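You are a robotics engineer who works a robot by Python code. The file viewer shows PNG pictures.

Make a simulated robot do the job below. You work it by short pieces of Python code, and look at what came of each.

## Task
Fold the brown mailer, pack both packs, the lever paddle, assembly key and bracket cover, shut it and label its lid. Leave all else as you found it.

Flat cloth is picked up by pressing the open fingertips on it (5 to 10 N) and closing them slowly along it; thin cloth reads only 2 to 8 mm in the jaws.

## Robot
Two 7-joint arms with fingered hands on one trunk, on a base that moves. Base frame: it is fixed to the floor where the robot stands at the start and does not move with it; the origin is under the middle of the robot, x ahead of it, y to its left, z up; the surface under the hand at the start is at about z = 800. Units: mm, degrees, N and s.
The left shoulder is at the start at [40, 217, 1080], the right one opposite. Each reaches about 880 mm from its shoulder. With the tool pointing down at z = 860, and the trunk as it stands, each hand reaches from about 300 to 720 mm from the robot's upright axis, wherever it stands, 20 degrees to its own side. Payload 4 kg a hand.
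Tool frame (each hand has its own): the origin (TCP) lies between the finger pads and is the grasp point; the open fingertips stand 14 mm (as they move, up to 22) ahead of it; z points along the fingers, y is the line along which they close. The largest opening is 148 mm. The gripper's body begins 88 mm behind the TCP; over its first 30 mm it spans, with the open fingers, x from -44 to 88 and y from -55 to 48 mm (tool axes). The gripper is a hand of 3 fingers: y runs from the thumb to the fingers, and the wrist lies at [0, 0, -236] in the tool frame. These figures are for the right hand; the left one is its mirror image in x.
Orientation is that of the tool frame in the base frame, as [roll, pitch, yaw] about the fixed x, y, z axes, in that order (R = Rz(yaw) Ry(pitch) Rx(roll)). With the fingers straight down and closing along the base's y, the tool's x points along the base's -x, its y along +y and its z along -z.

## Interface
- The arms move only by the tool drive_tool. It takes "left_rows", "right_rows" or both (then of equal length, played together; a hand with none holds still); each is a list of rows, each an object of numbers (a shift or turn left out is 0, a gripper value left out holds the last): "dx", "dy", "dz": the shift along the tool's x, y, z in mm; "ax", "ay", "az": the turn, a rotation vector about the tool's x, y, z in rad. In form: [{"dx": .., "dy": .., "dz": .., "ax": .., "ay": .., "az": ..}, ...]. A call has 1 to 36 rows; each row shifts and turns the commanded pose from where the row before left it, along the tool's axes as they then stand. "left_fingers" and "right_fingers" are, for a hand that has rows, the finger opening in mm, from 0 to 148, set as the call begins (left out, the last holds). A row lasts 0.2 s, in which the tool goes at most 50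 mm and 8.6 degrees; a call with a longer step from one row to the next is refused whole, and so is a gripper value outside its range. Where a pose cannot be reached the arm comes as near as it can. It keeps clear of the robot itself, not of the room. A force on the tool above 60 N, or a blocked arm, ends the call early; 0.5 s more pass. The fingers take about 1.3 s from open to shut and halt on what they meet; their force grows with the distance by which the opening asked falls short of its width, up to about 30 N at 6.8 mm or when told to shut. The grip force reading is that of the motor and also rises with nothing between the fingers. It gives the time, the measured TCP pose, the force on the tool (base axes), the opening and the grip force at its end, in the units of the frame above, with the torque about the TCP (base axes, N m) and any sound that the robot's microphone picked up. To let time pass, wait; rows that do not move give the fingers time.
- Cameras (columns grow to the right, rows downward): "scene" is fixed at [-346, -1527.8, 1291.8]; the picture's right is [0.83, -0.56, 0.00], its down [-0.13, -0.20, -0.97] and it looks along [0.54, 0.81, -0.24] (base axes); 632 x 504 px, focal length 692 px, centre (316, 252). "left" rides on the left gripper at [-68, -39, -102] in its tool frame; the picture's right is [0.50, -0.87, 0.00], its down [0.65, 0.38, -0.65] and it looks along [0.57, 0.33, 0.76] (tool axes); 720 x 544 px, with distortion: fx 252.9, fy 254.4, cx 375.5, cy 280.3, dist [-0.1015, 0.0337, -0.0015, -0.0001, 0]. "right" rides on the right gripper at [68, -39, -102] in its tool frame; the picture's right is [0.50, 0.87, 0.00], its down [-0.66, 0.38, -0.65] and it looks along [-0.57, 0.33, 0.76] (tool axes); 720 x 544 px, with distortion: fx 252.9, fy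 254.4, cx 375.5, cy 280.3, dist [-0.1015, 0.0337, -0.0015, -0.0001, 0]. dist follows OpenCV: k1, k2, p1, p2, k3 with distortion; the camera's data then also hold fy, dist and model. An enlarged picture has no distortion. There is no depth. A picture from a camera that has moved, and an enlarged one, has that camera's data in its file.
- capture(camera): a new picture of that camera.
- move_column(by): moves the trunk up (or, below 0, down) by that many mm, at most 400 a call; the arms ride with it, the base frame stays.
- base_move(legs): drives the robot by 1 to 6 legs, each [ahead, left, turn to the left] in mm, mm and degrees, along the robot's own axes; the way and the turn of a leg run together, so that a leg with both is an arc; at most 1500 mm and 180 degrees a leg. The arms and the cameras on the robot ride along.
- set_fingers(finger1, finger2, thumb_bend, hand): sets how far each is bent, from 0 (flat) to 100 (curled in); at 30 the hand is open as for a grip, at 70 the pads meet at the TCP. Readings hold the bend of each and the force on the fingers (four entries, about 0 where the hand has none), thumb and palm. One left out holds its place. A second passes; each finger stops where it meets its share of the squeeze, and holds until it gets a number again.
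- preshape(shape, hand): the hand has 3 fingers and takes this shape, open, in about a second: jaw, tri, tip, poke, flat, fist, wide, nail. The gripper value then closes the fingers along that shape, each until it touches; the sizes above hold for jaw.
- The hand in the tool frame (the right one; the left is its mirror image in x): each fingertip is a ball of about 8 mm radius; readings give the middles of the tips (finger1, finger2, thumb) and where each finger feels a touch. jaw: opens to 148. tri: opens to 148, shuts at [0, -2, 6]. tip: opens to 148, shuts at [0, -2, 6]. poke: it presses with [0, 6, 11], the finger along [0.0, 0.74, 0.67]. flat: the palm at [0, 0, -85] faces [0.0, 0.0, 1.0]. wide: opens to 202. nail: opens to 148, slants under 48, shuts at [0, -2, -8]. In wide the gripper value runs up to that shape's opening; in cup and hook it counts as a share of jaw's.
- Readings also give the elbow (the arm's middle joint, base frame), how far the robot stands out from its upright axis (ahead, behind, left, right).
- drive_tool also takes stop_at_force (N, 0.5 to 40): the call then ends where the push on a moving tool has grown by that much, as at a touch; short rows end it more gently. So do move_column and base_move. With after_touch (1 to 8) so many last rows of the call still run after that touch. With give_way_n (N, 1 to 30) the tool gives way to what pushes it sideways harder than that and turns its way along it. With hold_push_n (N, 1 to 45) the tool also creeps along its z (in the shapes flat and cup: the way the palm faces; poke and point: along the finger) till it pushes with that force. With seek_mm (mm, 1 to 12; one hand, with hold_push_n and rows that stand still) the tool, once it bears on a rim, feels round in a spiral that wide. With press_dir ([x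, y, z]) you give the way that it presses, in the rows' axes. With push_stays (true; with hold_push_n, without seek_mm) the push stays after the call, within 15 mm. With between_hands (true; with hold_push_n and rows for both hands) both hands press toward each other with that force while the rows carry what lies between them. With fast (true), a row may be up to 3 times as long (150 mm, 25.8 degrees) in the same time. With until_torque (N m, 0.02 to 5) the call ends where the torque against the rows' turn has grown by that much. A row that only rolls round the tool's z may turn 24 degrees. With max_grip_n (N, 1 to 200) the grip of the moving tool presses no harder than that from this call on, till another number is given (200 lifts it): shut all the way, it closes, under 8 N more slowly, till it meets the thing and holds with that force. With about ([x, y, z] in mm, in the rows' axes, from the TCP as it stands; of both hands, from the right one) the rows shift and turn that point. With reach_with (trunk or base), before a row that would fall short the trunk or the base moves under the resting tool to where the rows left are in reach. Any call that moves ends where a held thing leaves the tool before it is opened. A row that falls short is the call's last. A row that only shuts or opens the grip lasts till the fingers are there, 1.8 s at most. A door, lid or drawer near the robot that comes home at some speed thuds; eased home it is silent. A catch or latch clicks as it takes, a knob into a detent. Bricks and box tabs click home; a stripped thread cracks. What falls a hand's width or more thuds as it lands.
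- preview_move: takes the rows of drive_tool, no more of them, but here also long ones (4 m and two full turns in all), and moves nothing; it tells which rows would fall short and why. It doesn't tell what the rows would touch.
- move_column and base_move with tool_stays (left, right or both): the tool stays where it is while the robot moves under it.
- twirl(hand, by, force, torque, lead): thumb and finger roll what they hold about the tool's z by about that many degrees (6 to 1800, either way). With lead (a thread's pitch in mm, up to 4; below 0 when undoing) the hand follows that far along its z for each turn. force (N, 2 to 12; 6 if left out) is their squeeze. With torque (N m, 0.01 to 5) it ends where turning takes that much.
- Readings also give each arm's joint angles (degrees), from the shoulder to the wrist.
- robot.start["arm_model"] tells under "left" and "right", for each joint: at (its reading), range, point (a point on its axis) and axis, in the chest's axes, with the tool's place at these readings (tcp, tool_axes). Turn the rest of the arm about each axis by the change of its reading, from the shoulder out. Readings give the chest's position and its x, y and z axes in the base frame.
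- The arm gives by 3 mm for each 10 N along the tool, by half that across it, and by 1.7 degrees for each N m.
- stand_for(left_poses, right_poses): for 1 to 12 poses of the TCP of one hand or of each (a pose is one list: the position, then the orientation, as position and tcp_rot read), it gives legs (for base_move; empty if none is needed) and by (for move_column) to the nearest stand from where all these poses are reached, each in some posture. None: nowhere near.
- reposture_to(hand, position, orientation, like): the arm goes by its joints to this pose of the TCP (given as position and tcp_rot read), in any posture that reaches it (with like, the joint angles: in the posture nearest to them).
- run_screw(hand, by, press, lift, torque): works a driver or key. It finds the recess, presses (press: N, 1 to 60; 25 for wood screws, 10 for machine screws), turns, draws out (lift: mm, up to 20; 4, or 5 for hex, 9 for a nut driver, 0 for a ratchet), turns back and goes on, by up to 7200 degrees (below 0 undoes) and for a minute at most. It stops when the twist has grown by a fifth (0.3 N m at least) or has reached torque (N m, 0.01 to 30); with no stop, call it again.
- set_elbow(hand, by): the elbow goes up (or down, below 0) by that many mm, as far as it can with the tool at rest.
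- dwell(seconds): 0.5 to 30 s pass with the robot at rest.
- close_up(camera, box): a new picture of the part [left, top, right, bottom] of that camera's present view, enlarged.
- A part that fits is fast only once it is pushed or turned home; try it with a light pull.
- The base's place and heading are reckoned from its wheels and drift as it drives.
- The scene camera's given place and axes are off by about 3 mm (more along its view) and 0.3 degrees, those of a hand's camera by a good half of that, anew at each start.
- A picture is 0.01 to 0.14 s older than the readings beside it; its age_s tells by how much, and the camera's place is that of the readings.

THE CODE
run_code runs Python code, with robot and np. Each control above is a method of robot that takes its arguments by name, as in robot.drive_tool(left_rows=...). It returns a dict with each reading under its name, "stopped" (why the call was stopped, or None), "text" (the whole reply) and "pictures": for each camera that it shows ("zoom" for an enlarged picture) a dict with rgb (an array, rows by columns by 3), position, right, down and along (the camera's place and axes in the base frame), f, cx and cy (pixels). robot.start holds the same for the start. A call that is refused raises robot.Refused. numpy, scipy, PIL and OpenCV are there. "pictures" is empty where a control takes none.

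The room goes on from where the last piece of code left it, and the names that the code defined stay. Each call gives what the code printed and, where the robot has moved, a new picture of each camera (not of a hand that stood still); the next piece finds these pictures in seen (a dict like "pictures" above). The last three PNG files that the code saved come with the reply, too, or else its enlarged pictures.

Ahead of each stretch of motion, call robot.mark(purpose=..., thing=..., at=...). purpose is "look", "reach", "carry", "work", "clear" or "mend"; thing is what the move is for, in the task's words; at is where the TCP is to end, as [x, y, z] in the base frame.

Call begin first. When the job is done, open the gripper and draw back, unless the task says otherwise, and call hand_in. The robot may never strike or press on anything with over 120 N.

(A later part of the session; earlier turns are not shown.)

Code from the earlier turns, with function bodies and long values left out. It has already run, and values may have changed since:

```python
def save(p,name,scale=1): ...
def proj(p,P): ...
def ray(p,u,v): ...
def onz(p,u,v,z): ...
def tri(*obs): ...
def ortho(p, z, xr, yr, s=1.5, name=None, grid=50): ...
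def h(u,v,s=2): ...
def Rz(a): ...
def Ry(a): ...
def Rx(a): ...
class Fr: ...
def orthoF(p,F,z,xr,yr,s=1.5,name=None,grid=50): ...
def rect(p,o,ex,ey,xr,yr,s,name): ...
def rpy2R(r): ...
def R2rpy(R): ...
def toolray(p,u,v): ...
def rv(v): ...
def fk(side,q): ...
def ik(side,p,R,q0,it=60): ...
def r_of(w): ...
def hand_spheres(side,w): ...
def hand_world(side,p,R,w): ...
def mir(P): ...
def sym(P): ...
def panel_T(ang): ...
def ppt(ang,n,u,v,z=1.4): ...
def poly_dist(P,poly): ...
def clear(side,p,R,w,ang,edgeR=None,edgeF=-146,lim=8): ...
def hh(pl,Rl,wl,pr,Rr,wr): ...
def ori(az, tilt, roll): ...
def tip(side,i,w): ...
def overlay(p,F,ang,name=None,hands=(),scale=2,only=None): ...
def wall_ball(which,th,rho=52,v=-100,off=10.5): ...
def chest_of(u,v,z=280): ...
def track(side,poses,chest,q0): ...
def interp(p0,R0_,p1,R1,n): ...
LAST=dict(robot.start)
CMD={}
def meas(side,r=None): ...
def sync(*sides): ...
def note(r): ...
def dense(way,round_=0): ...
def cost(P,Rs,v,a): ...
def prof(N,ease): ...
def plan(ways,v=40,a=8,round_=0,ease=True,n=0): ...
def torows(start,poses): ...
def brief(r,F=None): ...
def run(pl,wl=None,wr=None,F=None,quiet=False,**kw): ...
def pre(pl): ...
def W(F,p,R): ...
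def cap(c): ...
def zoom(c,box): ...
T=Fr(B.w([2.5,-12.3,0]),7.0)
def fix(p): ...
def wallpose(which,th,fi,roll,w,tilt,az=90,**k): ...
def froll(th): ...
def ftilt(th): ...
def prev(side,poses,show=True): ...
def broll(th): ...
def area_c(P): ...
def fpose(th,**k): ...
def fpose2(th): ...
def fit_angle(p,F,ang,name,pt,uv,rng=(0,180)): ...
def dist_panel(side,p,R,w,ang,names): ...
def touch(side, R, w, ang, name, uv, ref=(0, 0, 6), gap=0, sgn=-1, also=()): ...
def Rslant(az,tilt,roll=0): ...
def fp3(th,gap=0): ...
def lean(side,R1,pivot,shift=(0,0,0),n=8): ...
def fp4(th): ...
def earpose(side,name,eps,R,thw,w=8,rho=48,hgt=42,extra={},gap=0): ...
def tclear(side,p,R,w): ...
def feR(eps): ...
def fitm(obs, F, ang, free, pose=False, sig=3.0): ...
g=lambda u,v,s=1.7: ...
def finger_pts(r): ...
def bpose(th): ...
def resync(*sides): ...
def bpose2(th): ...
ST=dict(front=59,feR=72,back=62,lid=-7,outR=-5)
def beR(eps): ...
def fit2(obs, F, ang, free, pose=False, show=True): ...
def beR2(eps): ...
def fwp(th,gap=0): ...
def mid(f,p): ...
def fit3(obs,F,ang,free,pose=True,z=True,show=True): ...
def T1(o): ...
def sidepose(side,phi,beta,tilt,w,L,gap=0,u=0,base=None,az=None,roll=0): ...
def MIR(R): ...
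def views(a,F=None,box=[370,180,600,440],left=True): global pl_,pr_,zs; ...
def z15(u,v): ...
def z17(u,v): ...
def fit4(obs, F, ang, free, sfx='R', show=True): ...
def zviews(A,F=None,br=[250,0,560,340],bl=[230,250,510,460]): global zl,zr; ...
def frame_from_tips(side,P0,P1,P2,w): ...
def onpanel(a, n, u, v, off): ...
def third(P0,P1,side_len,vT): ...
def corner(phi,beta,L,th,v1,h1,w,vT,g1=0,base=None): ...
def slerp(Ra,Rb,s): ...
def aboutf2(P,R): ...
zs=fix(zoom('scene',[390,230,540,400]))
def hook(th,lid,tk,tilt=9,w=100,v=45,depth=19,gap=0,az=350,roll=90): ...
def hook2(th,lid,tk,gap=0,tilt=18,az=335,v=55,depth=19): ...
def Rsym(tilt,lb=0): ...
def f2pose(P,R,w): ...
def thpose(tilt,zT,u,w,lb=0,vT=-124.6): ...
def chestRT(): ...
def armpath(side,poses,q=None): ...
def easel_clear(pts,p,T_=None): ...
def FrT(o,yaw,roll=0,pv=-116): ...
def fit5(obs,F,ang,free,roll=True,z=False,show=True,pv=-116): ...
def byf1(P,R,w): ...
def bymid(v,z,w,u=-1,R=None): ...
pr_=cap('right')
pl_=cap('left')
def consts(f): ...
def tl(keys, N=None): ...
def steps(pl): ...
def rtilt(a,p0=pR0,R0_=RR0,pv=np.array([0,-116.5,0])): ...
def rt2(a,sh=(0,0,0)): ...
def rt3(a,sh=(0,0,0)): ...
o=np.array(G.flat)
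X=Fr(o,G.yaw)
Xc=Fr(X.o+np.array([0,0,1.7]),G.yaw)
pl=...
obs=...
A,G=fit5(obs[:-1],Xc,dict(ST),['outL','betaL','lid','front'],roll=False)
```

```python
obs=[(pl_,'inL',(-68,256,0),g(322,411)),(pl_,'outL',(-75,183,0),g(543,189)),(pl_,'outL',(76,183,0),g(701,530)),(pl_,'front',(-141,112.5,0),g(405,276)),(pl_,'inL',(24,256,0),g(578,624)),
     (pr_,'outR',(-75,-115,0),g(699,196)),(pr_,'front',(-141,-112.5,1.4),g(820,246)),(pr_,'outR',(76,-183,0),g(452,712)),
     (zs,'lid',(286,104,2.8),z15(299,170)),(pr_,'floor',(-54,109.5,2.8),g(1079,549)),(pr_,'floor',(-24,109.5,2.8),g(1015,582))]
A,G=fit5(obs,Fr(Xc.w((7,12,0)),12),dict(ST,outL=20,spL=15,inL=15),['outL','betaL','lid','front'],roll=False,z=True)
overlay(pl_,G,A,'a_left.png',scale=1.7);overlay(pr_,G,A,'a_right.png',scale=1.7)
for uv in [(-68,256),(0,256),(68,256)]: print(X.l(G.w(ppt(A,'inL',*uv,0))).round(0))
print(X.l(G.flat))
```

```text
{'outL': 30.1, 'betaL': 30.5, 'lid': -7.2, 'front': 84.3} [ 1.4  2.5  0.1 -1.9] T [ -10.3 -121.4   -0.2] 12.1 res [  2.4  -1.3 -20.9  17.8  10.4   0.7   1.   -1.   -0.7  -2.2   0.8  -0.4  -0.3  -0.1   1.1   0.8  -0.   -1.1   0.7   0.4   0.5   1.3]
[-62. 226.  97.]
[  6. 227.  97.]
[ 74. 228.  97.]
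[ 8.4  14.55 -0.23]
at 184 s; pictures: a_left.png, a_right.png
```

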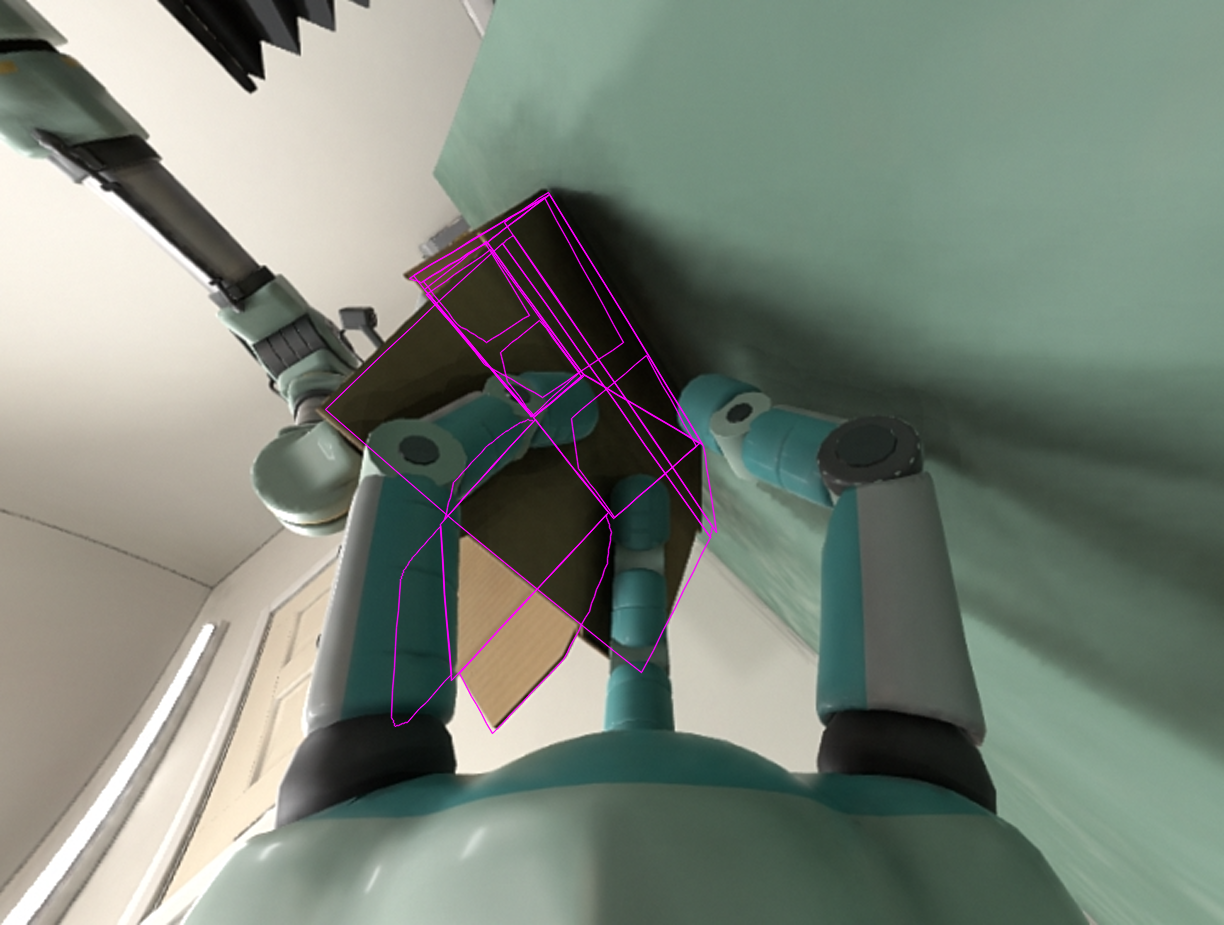

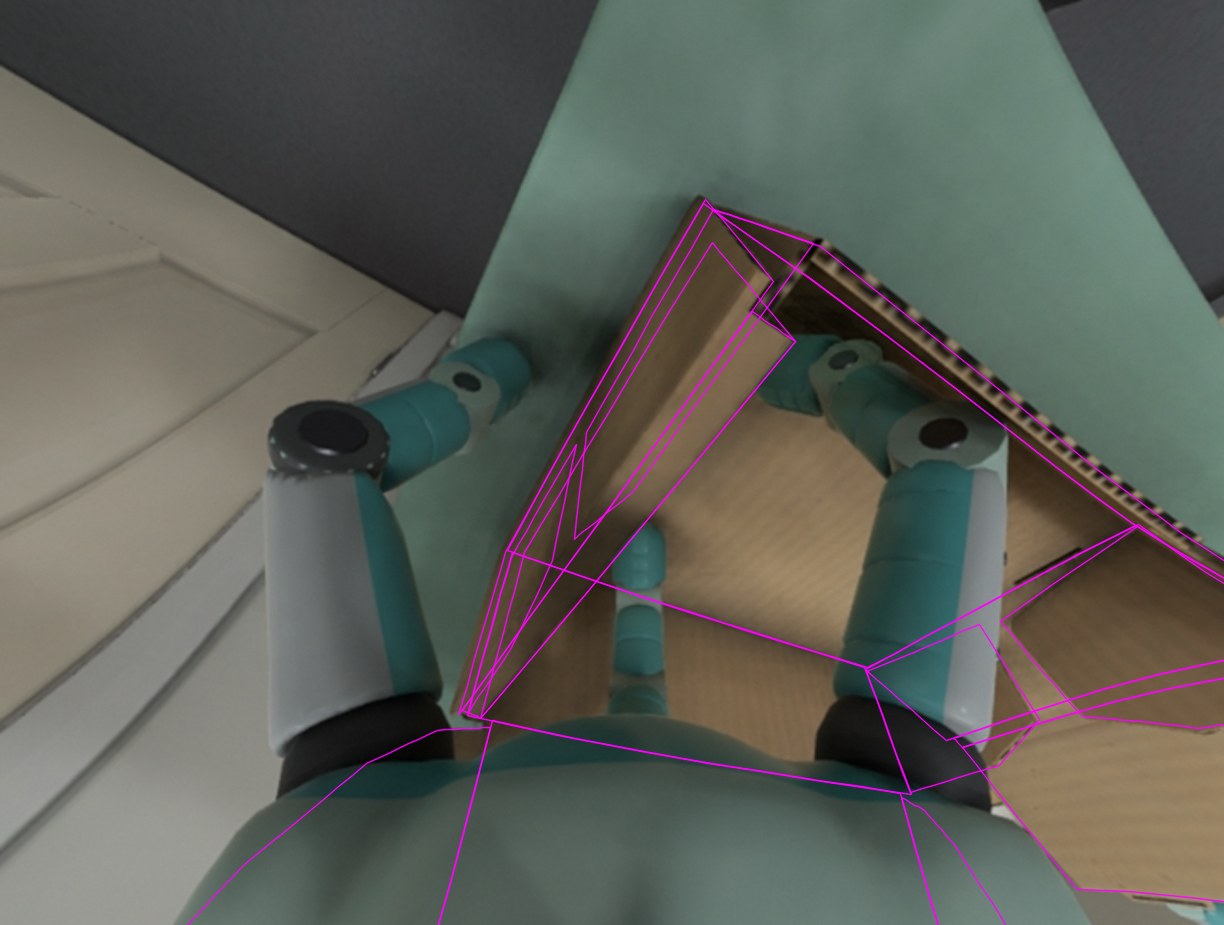

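```python
o=np.array(G.flat); o[2]=800
X=Fr(o,G.yaw); Xc=Fr(X.o+np.array([0,0,0.5]),G.yaw)
def byref(side,ref,pt,R): return W(X,np.array(pt,float)-R@np.array(ref,float),R)
fm=lambda w:(tip('left',0,w)+tip('left',1,w))/2
pL,RL=meas('left'); print(X.l(pL+RL@fm(30)).round(1))
R1=ori(270,61,180)
pl=tl({'left':[(3,*byref('left',fm(30),(0,178,57),R1)),(6,*byref('left',fm(30),(0,153,63),R1)),(9,*byref('left',fm(30),(0,137,70),R1))]}); steps(pl); pre(pl)
robot.mark(purpose='work',thing='brown mailer',at=list(pl['left'][-1][0]))
r=run(pl,F=X)
ST.update(outL=78,spL=3,inL=3,lid=-4,feL=88,beL=88)
views(ST,Xc,box=[330,150,610,440])
```

```text
[ -6.6 199.4  57. ]
left 9 max mm 9.8 max deg 0.3
9 rows; preview: every row is in reach
left fingertips at the last pose, as now bent (base frame): [[506.0, -370.0, 870.0], [545.0, -362.0, 870.0], [522.0, -350.0, 840.0]]
t 186.1 stopped: None
  left pos [ 524.6 -355.   864.3] box [  2.53 146.5   64.3 ] err [ 2.75 -0.76  1.45] 0.2 F [-0.8, 1.5, -0.3] T [-0.03, -0.01, 0.0] w 29.6 g 0.1 ff [0.0, 1.7, 0.1, 0.0, 0.1, 0.0]
  right pos [ 561.1 -594.5  817.5] box [-11.83 -95.34  17.5 ] err [0.39 1.69 6.  ] 0.9 F [0.2, -2.2, 17.9] T [0.36, 0.16, 0.11] w 72.0 g 0.1 ff [10.2, 7.7, 0.0, 0.1, 0.1, 0.0]
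  | left_touch: [-, [18.2, 14.5, 15.6], -]
  | right_touch: [[38.7, 24.3, 15.6], [-39.1, 23.7, 14.6], -]
  | left joints allow a turn about the tool's z of: [260.0, -90.0]
at 186 s; pictures: scene, left, a_right.png, a_left.png, a_scene.png
```

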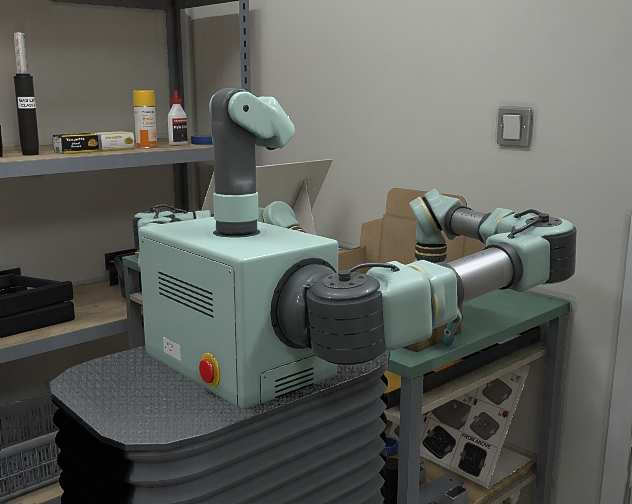

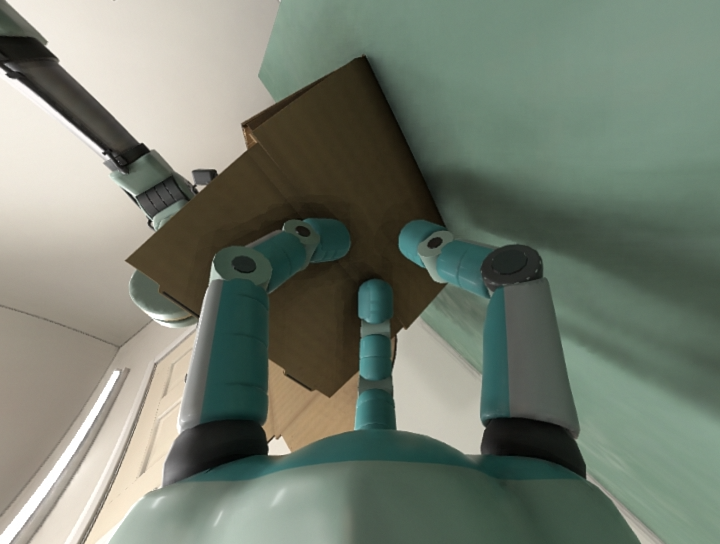

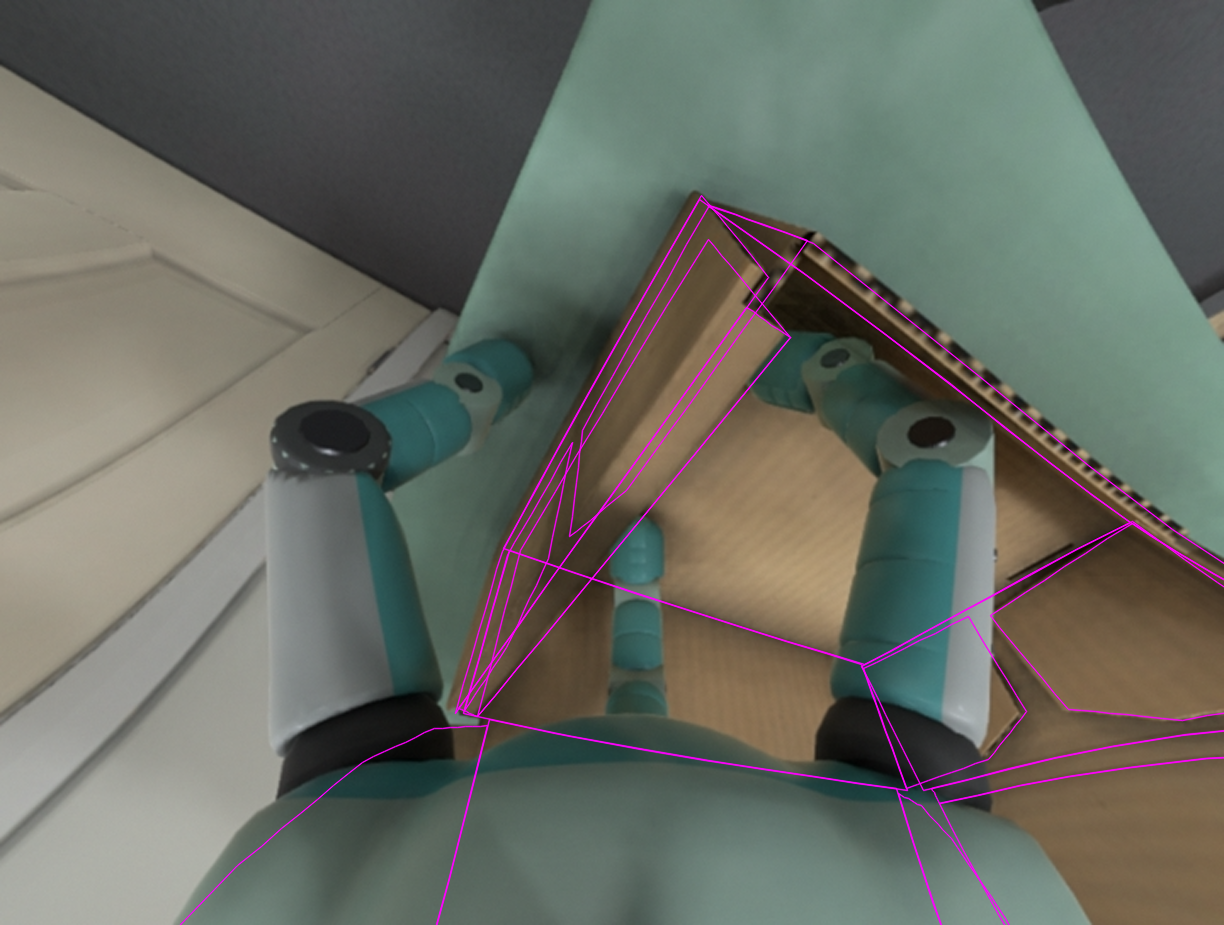

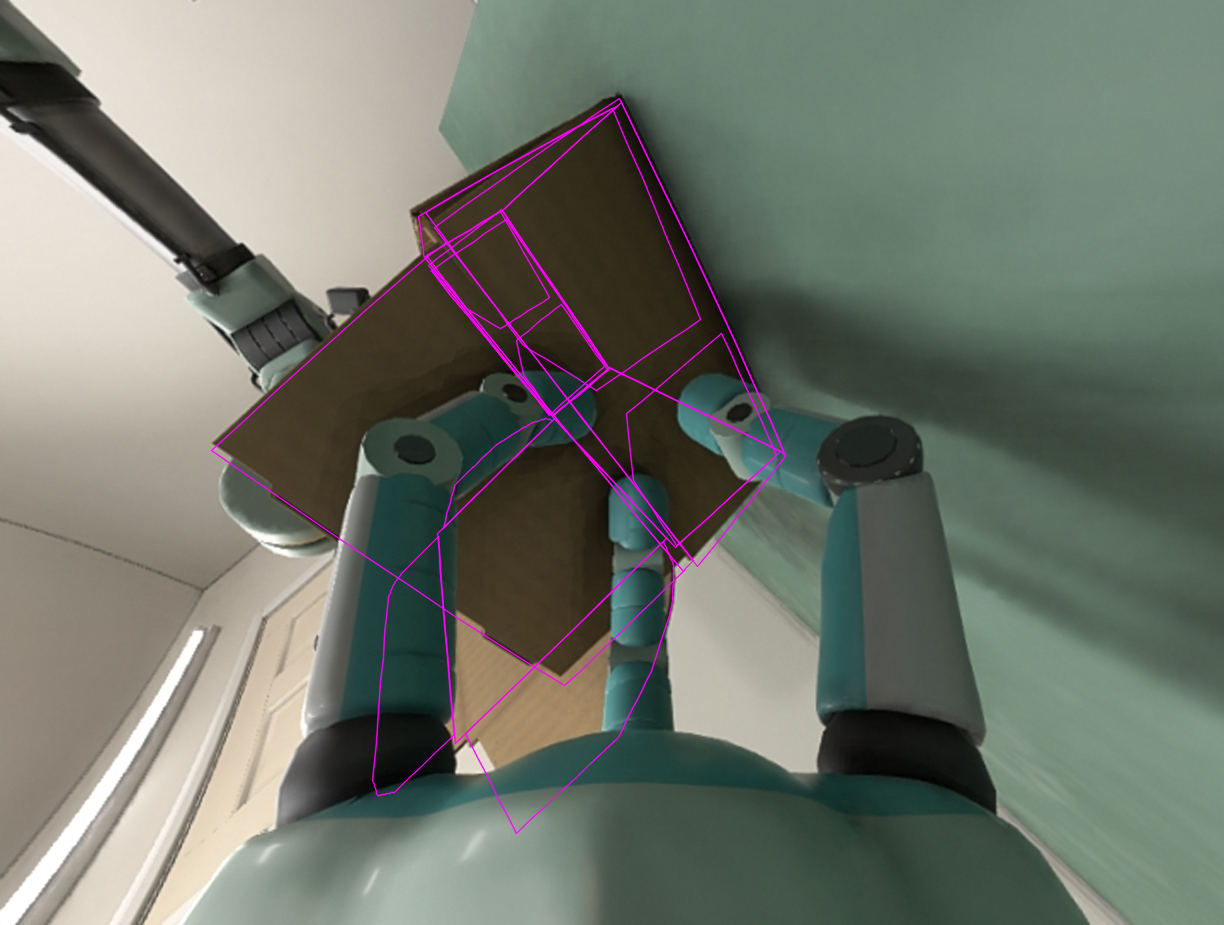

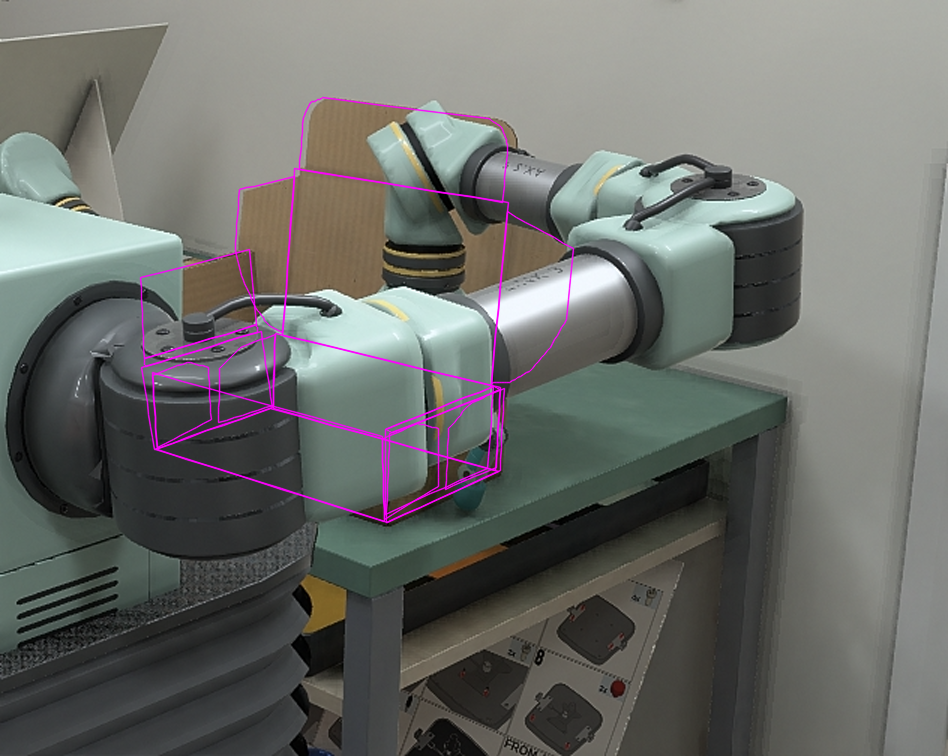

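```python
th=lambda w:tip('left',2,w)
U=-2
pl=tl({'left':[(2,*byref('left',fm(30),(U,124,77),R1)),(5,*byref('left',fm(30),(U,109.5,87),ori(270,59,180)))]}); steps(pl)
print(X.l(pl['left'][-1][0]+pl['left'][-1][1]@th(30)).round(1))
robot.mark(purpose='work',thing='brown mailer',at=list(byref('left',th(60),(U,126,56),ori(270,26,180))[0]))
r=run(pl,F=X)
pl=tl({'left':[(3,*byref('left',th(60),(U,127.5,54),ori(270,47,180))),(8,*byref('left',th(60),(U,126,55),ori(270,26,180)))]}); steps(pl); pre(pl)
print([X.l(p+R@fm(60)).round(0)[1:].tolist() for p,R in pl['left']])
r=run(pl,wl=60,F=X)
ST.update(outL=89,spL=48,inL=48,feL=90,beL=90)
views(ST,Xc,box=[330,150,610,440])
```

```text
left 5 max mm 9.1 max deg 1.0
[ -2.  127.3  57.4]
t 187.7 stopped: None
  left pos [ 527.1 -380.1  880.5] box [ -0.27 121.43  80.5 ] err [1.51 1.21 0.27] 0.3 F [-2.1, 8.1, -2.3] T [-0.03, -0.01, 0.06] w 29.4 g 0.1 ff [3.4, 5.3, 0.1, 0.1, 0.0, 0.0]
  right pos [ 561.4 -596.   818.6] box [-11.85 -96.87  18.6 ] err [0.69 0.19 7.1 ] 0.6 F [0.9, -6.2, 18.9] T [0.32, 0.14, 0.03] w 64.9 g 0.0 ff [11.3, 7.8, 0.0, 0.0, 0.0, 0.1]
  | left_touch: [[-16.6, 13.6, 14.8], [17.1, 13.7, 15.3], -]
  | right_touch: [[27.0, 22.2, 13.8], [-28.1, 21.7, 13.9], -]
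  | left joints allow a turn about the tool's z of: [270.0, -80.0]
left 8 max mm 6.9 max deg 5.5
8 rows; preview: every row is in reach
left fingertips at the last pose, as now bent (base frame): [[516.0, -424.0, 876.0], [555.0, -415.0, 876.0], [529.0, -391.0, 862.0]]
[[102.0, 94.0], [95.0, 96.0], [89.0, 96.0], [85.0, 93.0], [81.0, 89.0], [78.0, 85.0], [76.0, 81.0], [75.0, 80.0]]
t 189.9 stopped: None
  left pos [ 533.  -410.2  879.1] box [-0.79 90.76 79.1 ] err [ 1.96 -3.38  2.05] 0.4 F [0.1, 1.6, 3.3] T [-0.03, -0.08, 0.01] w 57.9 g 0.1 ff [0.8, 2.6, 0.1, 0.1, 0.0, 0.0]
  right pos [ 561.  -596.2  814.1] box [-12.28 -96.98  14.1 ] err [ 0.29 -0.01  2.6 ] 0.2 F [1.2, -3.5, 9.1] T [0.03, -0.01, 0.0] w 55.2 g 2.6 ff [4.3, 4.1, 0.0, 0.1, 2.2, 0.1]
  | left_touch: [[-32.4, 13.1, 14.9], [31.7, 12.6, 14.7], -]
  | right_touch: [[17.6, 14.7, 11.2], [-16.3, 13.9, 10.7], [0.2, -30.6, 4.9]]
  | left joints allow a turn about the tool's z of: [290.0, -50.0]
at 190 s; pictures: scene, right, left, a_right.png, a_left.png, a_scene.png
```

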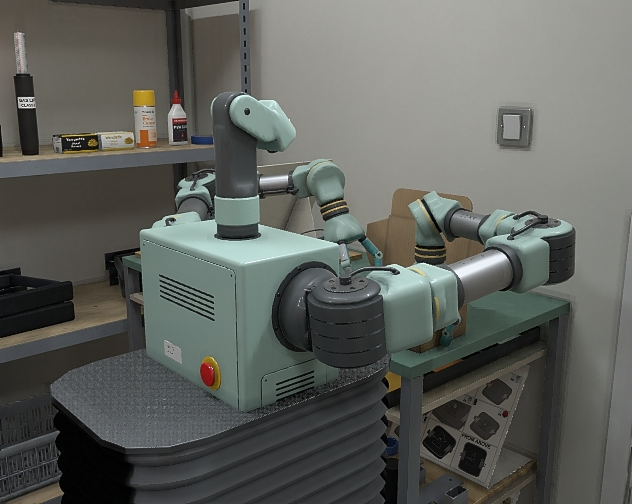

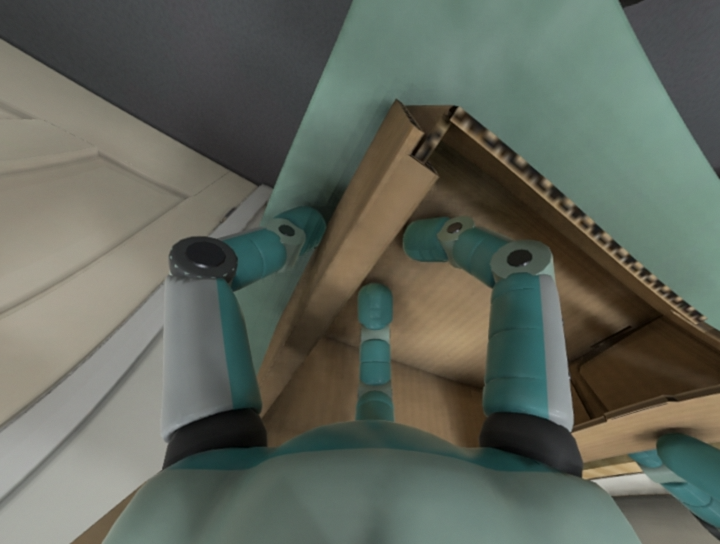

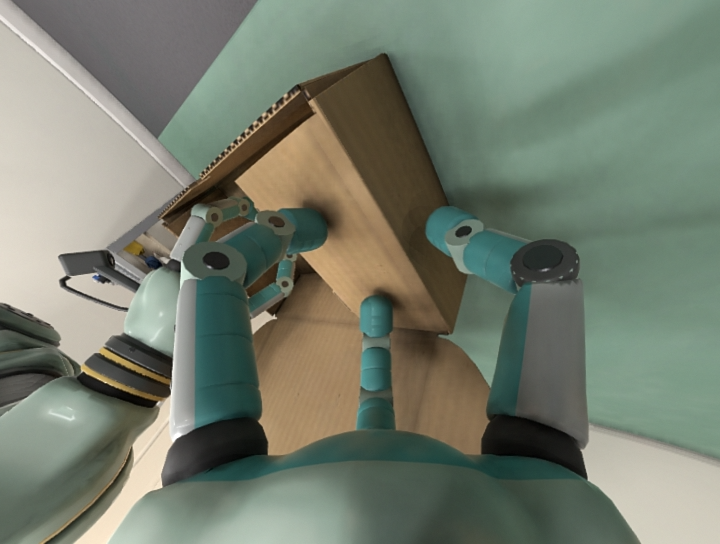

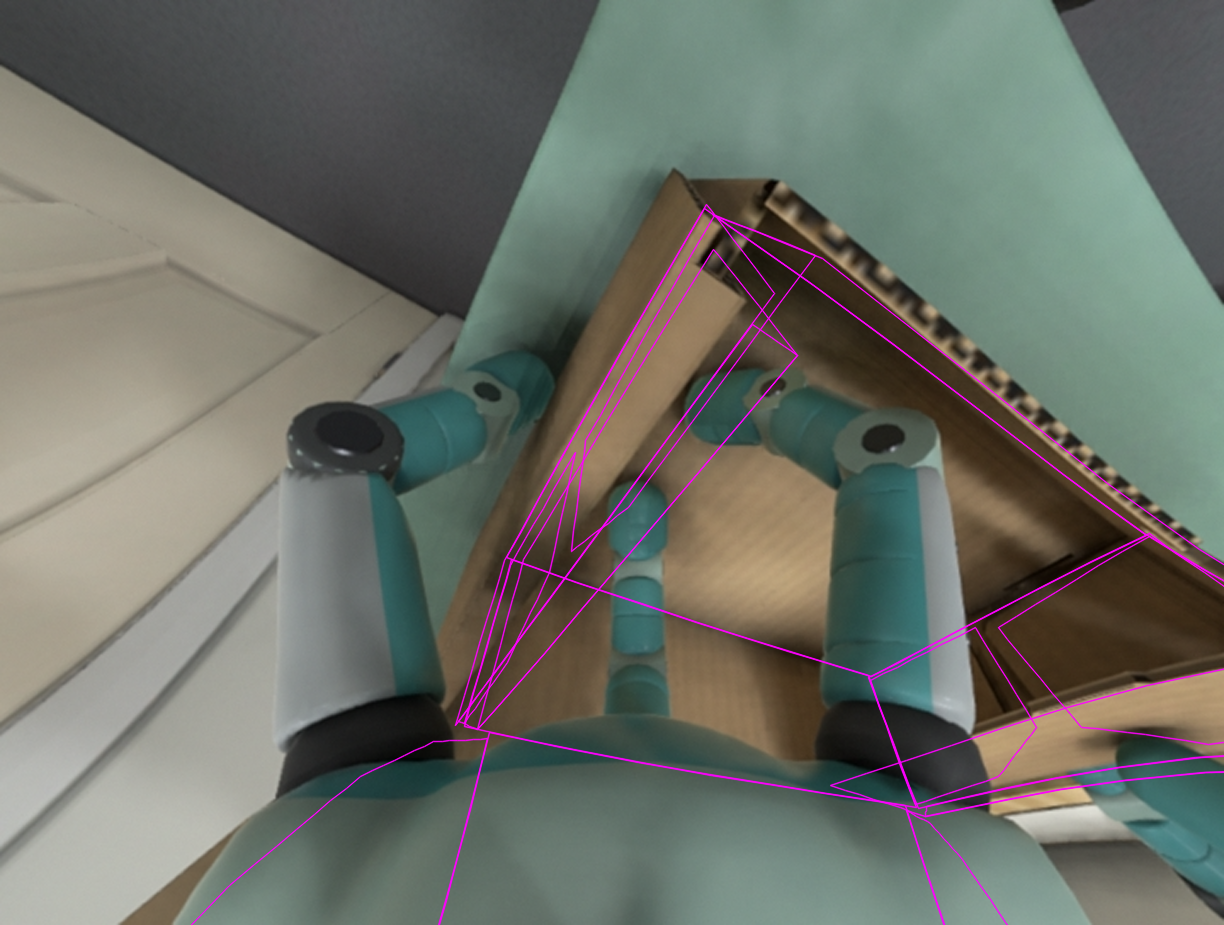

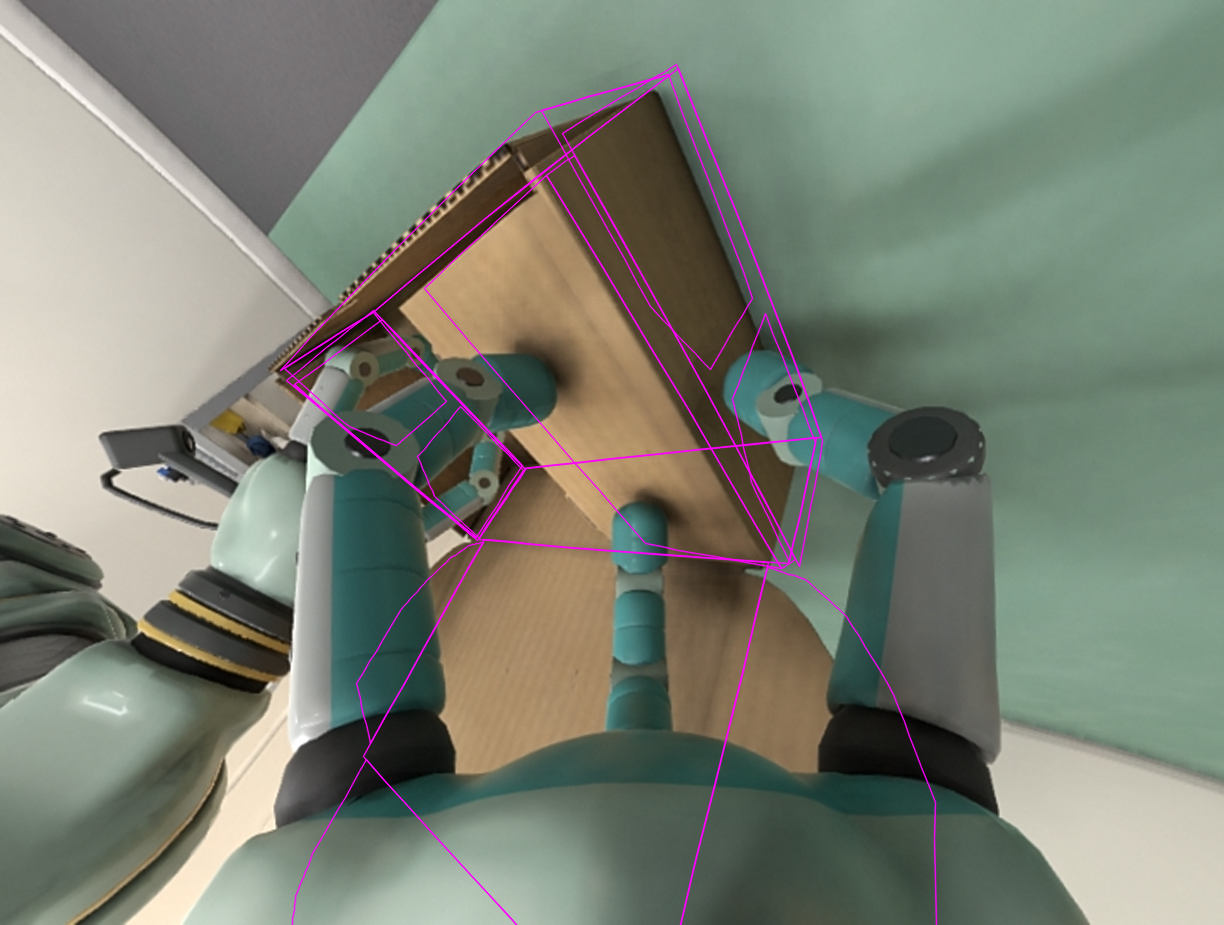

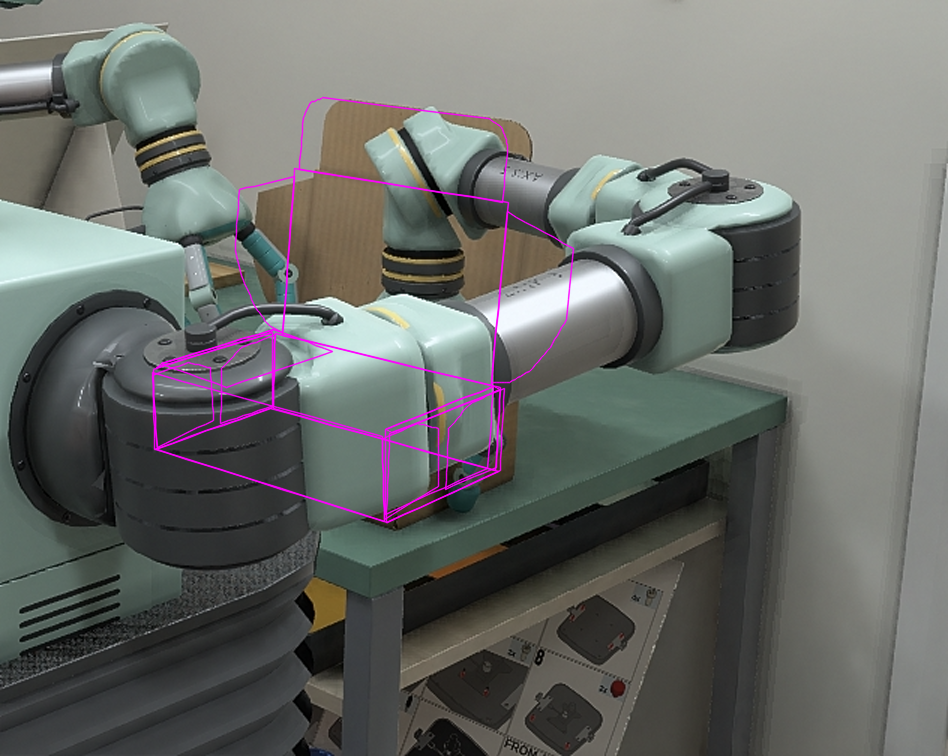

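```python
obs=[(pl_,'inL',(-68,256,0),g(400,307)),(pl_,'outL',(-75,115,0),g(657,92)),(pl_,'outL',(-75,183,0),g(530,168)),(pl_,'outL',(76,183,0),g(771,566)),(pl_,'front',(-141,112.5,1.4),g(510,146)),(pl_,'inL',(24,259.5,0),g(566,496)),
     (pr_,'outR',(-75,-115,0),g(673,169)),(pr_,'front',(-141,-112.5,1.4),g(776,187)),
     (zs,'lid',(286,104,2.8),z15(316,172)),(pr_,'floor',(-54,109.5,2.8),g(1073,555))]
A,G=fit5(obs,Fr(Xc.w((0,-12,0)),12),dict(ST),['outL','betaL','lid','front'],roll=False,z=True)
overlay(pl_,G,A,'a_left.png',scale=1.7);overlay(pr_,G,A,'a_right.png',scale=1.7)
print(X.l(G.flat))
pL,RL=meas('left')
for t in LAST['left_fingertips']: print(G.l(pL+RL@np.array(t)).round(1))
zl=zoom('left',[230,50,430,200]); save(zl,'z1.png')
```

```text
{'outL': 90.6, 'betaL': 92.4, 'lid': -9.9, 'front': 84.2} [-0.2  1.8 -0.9  0.7] T [  -9.6 -131.7    1.2] 11.1 res [ 0.5  1.2 -0.2 -2.4  2.5  0.6 -0.5  1.   0.2 -0.3 -2.  -1.7  0.6  0.3 -0.8 -0.4  0.1 -2.4  1.6  0.4]
[ -0.21 -10.23   1.19]
[-33.3  82.1  81.1]
[29.2 84.6 82.1]
[ -2.8 132.1  56.2]
at 190 s; pictures: a_left.png, a_right.png, z1.png
```

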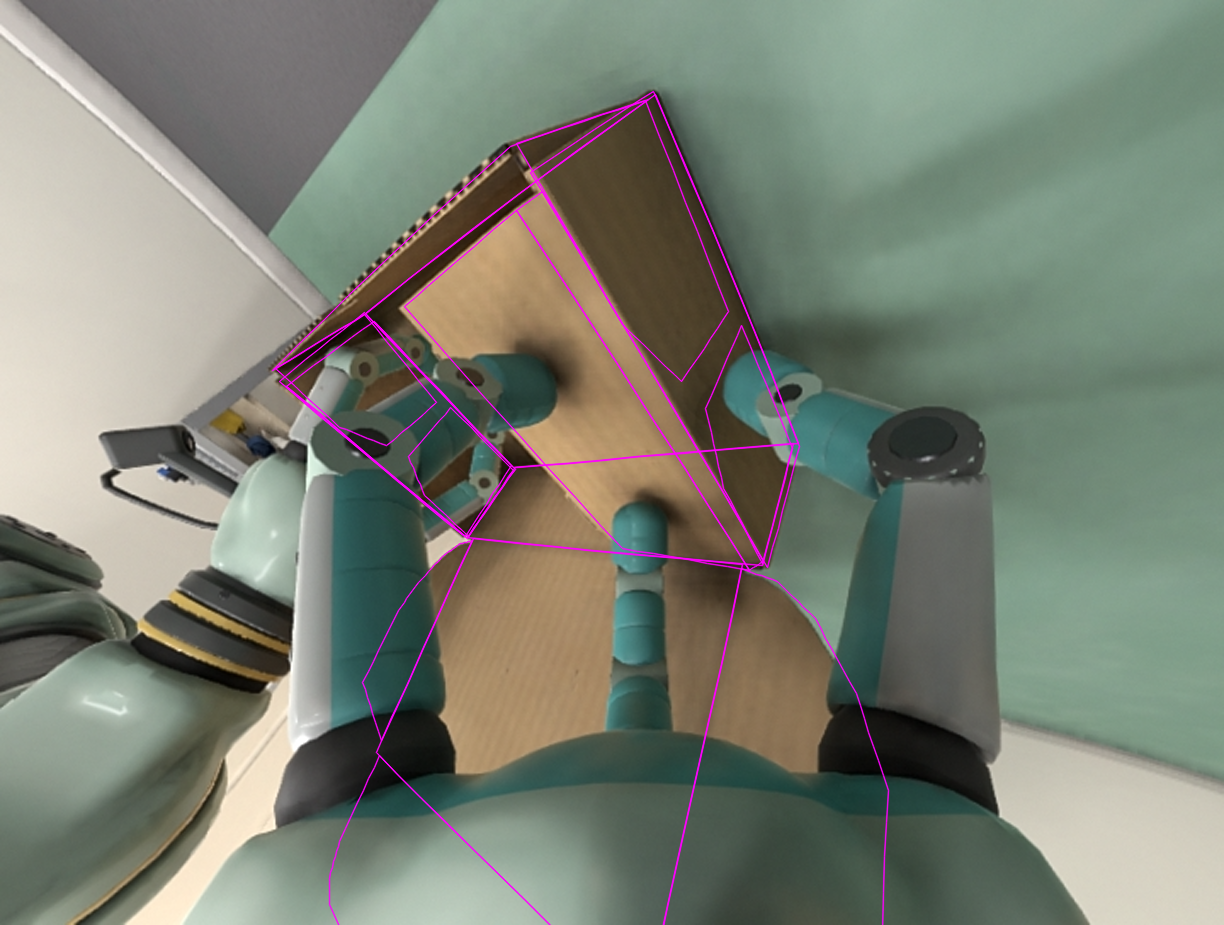

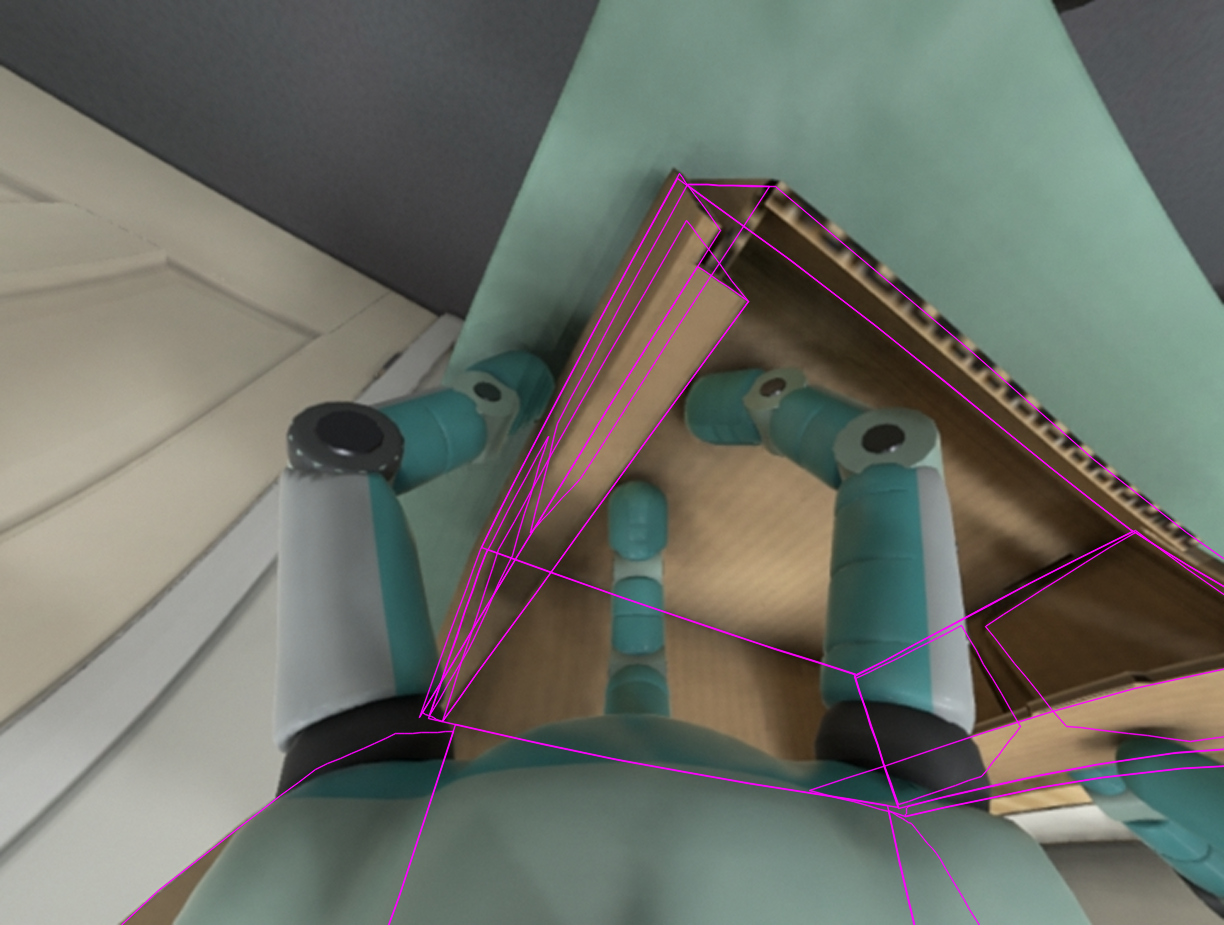

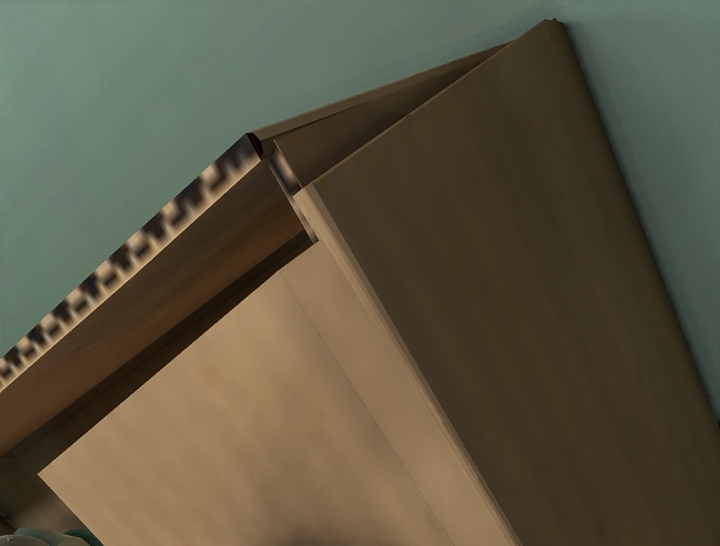

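```python
o=np.array(G.flat); o[2]=800
X=Fr(o,G.yaw); Xc=Fr(X.o+np.array([0,0,1.2]),G.yaw)
U=-2
pl=tl({'left':[(3,*byref('left',th(60),(U,127,48),ori(270,16,180))),(7,*byref('left',th(60),(U,125.5,31),ori(270,5,180)))]}); steps(pl); pre(pl)
print([X.l(p+R@fm(60)).round(0)[1:].tolist() for p,R in pl['left']], X.l(pl['left'][-1][0]).round(1))
print(clear('left',X.l(pl['left'][-1][0]),X.R.T@pl['left'][-1][1],60,dict(ST,spL=68,inL=68),lim=12))
robot.mark(purpose='work',thing='brown mailer',at=list(pl['left'][-1][0]))
r=run(pl,F=X)
if np.linalg.norm(r['left_ft_force'])<9:
    pl=tl({'left':[(2,*W(X,(U,90,39),ori(270,4,180))),(7,*W(X,(U,99,39),ori(270,2,180))),(9,*W(X,(U,99,39),ori(270,2,180)))]})
    r=run(pl,wl=0,F=X); print(r['left_fingertips'])
ST.update(spL=80,inL=95)
views(ST,Xc,box=[330,150,610,440])
```

```text
left 7 max mm 8.0 max deg 4.2
7 rows; preview: every row is in reach
left fingertips at the last pose, as now bent (base frame): [[510.0, -448.0, 837.0], [571.0, -435.0, 837.0], [530.0, -387.0, 831.0]]
[[82.0, 77.0], [76.0, 71.0], [72.0, 64.0], [71.0, 56.0], [70.0, 47.0], [69.0, 39.0], [69.0, 36.0]] [-2.  88.2 40.3]
{'feL': (4.5, 'thd'), 'beL': (5.3, 'thd'), 'outL': (0.6, 'thd'), 'spL': (9.4, 'thm'), 'inL': (-5.5, 'f1d')}
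t 191.9 stopped: None
  left pos [ 537.1 -425.6  843.2] box [-1.24 85.07 43.2 ] err [ 1.34 -2.9   2.91] 0.2 F [-1.1, 1.6, 3.1] T [-0.03, 0.02, -0.04] w 62.4 g 4.3 ff [1.3, 0.9, 0.1, 0.0, 1.7, 0.1]
  right pos [ 559.5 -596.2  817. ] box [-12.06 -86.66  17.  ] err [-1.21 -0.01  5.5 ] 0.3 F [0.0, -3.7, 11.2] T [0.14, 0.06, -0.02] w 53.8 g 0.7 ff [5.7, 6.2, 0.0, 0.0, 1.7, 0.0]
  | left_touch: [[-36.2, 16.0, 14.4], [34.7, 14.6, 13.7], [-0.1, -32.0, 7.6]]
  | right_touch: [[22.3, 16.2, 12.6], [-20.4, 15.0, 12.1], [0.3, -30.8, 6.3]]
  | left joints allow a turn about the tool's z of: [300.0, -80.0]
t 194.0 stopped: None
  left pos [ 536.7 -414.9  842.7] box [ 0.42 95.64 42.7 ] err [ 3.02 -2.83  3.7 ] 0.4 F [-0.7, 2.8, 4.9] T [-0.19, -0.01, -0.03] w 28.5 g 30.0 ff [0.1, 0.0, 0.0, 0.1, 27.0, 0.1]
  right pos [ 559.5 -597.5  815.4] box [-12.31 -87.93  15.4 ] err [-1.21 -1.31  3.9 ] 0.3 F [1.6, -5.2, 12.1] T [0.14, 0.02, -0.01] w 55.9 g 0.5 ff [5.8, 5.8, 0.1, 0.0, 2.9, 0.0]
  | left_touch: [-, -, [0.1, -18.4, 6.4]]
  | right_touch: [[22.9, 15.1, 12.8], [-20.9, 16.4, 11.4], [0.0, -32.9, 5.2]]
  | left joints allow a turn about the tool's z of: [300.0, -80.0]
[[-5.2, 5.7, -2.8], [5.5, 6.4, -1.6], [-0.2, -23.0, 5.7]]
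at 194 s; pictures: scene, left, a_right.png, a_left.png, a_scene.png
```

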